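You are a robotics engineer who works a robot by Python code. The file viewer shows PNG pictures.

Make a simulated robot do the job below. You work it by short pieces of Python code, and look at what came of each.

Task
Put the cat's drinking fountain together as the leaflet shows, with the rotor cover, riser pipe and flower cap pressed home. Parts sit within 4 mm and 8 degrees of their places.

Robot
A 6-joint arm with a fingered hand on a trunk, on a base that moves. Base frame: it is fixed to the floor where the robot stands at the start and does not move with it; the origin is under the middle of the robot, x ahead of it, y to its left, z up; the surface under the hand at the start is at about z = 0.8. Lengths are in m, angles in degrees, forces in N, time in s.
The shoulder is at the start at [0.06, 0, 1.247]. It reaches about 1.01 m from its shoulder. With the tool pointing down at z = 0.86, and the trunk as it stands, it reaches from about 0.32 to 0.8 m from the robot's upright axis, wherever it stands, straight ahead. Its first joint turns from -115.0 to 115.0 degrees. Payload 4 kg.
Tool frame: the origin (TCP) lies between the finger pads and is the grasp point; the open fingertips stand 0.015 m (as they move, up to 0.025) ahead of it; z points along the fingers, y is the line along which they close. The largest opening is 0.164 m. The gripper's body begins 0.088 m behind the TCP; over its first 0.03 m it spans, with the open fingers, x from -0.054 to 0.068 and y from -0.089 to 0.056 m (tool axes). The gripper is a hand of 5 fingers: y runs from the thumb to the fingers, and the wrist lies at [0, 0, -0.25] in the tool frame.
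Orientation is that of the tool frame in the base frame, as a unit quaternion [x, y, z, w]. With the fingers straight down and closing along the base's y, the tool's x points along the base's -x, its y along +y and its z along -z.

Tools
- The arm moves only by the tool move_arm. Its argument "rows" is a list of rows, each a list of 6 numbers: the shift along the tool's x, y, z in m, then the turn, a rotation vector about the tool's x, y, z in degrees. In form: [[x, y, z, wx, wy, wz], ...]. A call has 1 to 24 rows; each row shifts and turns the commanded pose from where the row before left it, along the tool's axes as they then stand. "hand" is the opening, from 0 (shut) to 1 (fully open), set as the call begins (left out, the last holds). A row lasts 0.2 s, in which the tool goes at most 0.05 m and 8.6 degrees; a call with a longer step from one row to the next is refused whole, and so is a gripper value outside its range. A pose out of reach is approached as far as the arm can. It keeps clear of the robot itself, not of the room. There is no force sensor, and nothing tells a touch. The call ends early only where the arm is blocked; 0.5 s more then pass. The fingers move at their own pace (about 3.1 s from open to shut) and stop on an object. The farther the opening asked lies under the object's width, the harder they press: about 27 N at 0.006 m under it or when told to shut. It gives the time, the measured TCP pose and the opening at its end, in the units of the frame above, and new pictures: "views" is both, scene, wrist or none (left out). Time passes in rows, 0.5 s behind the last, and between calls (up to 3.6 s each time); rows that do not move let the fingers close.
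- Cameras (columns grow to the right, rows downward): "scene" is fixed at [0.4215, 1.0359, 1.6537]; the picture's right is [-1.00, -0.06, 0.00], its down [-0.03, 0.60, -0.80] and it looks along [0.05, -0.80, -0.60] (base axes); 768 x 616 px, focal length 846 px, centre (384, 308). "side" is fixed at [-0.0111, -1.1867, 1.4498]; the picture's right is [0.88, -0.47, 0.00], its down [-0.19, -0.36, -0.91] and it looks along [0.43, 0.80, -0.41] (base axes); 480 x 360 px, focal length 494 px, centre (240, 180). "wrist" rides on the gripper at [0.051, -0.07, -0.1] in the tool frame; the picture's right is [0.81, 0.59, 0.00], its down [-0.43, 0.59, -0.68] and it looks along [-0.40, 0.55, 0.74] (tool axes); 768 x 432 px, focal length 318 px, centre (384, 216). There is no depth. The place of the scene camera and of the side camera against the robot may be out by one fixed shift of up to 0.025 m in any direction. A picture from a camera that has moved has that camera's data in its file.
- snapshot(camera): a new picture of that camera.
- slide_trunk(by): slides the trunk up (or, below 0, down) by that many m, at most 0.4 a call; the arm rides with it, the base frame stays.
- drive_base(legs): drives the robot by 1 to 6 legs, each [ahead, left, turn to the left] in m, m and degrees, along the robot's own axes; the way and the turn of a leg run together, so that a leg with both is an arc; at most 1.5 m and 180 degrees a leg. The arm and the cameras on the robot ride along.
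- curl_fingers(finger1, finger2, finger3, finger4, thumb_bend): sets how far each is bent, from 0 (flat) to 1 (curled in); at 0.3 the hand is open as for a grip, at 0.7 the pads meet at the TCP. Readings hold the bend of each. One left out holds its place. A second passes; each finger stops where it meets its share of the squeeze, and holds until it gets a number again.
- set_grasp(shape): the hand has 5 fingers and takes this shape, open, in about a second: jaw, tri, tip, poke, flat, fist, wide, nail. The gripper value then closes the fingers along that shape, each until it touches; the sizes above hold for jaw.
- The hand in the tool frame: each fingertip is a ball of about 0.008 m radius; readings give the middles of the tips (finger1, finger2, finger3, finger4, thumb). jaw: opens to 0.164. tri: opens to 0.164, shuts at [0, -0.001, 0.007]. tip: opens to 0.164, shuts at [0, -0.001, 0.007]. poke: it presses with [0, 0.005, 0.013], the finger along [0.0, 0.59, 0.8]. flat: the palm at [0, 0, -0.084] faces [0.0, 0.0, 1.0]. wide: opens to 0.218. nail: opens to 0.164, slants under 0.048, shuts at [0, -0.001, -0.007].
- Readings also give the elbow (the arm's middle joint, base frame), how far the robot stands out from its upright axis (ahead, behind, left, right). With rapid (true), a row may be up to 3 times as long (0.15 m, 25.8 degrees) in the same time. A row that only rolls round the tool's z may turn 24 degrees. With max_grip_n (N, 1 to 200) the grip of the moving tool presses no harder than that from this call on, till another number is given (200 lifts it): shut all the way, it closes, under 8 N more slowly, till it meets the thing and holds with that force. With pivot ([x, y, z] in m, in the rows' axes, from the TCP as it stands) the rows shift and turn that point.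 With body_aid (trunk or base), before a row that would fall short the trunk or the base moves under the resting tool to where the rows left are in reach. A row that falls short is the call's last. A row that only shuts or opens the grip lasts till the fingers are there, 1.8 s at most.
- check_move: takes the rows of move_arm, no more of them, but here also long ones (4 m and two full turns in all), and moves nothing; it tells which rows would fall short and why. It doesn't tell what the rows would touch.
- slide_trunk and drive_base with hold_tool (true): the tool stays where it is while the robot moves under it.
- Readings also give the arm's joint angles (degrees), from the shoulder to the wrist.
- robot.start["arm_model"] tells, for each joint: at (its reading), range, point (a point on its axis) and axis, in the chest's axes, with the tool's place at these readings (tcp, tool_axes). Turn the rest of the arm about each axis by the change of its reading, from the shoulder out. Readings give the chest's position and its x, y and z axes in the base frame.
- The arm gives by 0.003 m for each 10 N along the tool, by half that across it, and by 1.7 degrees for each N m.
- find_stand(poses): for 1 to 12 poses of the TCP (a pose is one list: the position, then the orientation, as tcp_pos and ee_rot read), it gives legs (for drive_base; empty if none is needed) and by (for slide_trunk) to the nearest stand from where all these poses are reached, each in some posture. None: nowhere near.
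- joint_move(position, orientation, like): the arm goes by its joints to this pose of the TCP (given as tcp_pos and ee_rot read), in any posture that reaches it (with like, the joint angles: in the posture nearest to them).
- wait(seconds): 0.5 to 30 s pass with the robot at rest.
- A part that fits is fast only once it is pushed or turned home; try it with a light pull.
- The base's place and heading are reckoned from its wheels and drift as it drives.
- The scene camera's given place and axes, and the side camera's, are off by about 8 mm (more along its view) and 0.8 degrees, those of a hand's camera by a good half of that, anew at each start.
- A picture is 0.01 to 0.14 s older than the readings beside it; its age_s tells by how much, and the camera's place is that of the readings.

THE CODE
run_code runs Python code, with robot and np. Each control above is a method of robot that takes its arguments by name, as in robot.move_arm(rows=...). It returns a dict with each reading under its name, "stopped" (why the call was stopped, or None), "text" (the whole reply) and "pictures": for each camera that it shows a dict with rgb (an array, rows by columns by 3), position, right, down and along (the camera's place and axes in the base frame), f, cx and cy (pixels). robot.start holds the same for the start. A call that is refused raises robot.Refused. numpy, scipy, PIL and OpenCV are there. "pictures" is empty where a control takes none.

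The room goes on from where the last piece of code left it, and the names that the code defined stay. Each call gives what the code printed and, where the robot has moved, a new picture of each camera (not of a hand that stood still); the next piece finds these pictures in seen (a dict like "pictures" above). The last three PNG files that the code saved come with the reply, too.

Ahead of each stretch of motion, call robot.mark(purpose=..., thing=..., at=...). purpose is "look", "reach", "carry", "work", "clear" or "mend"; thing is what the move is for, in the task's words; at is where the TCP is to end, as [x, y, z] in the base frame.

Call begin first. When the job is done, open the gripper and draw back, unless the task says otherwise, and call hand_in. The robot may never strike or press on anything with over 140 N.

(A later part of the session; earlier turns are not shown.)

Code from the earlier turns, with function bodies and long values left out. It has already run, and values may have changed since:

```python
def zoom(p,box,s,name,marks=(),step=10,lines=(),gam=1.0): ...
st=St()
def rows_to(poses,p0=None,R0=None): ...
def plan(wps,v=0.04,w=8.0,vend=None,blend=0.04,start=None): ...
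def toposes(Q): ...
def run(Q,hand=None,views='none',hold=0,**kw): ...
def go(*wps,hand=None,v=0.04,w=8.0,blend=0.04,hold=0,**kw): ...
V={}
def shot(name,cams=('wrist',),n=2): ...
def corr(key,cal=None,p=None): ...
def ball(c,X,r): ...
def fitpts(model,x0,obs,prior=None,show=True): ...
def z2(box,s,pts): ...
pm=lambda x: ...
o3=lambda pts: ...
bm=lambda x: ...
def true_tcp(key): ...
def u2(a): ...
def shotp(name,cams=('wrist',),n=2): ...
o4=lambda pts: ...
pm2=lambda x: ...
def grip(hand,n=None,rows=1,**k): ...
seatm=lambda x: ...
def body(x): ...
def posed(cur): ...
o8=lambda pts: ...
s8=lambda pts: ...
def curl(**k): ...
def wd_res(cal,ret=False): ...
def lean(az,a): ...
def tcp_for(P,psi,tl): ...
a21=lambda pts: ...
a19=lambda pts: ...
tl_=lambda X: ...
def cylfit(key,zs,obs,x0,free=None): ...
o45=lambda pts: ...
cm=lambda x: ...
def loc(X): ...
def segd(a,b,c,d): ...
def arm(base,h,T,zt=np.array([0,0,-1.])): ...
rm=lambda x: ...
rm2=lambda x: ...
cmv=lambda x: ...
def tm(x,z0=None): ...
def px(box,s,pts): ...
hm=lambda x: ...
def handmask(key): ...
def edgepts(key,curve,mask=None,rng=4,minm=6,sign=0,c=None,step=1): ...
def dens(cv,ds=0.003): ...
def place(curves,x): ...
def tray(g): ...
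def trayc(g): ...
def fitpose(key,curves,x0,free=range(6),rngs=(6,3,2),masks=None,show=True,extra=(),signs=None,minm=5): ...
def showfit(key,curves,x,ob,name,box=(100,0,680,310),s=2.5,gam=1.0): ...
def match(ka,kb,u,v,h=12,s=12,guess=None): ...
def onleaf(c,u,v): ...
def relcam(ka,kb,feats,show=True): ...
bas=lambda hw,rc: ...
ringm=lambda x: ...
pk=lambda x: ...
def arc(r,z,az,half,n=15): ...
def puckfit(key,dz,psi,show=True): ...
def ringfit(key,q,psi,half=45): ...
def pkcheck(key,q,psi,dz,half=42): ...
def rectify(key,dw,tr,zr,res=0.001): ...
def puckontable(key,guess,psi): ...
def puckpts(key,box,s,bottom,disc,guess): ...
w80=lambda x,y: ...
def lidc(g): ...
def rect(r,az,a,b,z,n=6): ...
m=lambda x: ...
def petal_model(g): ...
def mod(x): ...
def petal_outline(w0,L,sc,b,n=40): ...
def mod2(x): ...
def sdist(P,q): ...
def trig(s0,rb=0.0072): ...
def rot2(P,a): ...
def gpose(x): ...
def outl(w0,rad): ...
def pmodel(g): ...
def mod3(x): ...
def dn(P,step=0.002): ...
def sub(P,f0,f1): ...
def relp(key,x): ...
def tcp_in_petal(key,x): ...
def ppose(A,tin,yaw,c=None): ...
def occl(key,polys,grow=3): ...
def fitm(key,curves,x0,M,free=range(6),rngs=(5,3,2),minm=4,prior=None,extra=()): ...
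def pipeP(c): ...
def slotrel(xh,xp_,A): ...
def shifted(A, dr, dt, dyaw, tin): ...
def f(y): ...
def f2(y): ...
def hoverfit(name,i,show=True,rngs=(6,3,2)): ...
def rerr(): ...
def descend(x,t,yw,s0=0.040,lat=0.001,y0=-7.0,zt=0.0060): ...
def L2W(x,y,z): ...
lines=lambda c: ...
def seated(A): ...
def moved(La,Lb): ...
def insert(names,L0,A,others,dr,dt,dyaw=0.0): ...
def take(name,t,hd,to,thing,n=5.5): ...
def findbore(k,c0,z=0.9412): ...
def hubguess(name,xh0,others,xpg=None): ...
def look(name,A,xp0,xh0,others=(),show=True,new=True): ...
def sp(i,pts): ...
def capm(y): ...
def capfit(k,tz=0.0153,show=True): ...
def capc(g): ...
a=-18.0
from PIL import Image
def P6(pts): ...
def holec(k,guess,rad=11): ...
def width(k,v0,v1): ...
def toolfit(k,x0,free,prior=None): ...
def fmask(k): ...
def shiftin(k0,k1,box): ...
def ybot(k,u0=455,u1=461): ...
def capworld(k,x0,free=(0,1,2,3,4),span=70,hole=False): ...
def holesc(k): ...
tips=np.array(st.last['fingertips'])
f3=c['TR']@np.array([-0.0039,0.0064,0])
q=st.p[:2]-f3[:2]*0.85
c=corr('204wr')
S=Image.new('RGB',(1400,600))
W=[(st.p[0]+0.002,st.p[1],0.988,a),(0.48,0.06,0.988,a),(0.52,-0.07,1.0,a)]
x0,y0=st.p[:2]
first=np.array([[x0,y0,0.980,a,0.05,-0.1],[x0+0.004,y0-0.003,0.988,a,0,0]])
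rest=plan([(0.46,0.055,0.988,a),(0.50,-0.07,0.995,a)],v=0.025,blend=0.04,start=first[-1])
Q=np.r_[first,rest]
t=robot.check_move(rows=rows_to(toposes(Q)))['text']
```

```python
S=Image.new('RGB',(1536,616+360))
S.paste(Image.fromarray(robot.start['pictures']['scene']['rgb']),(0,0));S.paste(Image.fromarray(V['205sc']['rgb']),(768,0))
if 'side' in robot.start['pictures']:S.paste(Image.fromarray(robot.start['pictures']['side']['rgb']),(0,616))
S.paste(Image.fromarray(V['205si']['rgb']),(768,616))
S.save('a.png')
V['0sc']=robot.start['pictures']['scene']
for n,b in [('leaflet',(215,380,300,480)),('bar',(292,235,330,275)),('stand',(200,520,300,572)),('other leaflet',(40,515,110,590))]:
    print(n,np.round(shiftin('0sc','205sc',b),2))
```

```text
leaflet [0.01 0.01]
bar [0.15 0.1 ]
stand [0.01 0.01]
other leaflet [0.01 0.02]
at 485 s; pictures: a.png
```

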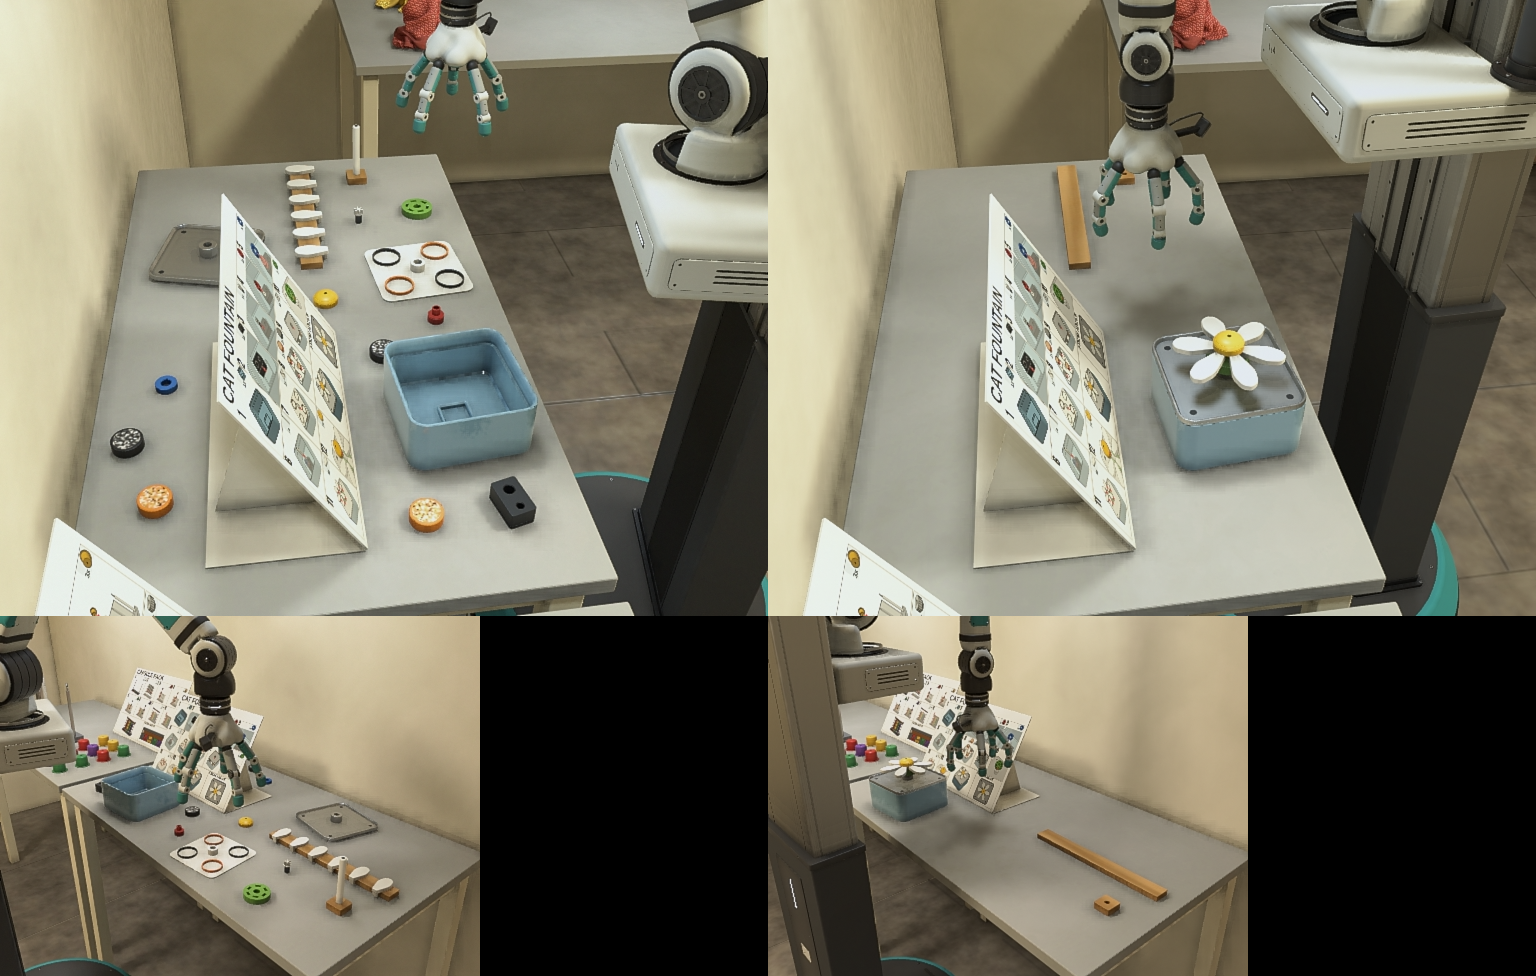

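Request:
hand_in()

```text
Handed in.
```

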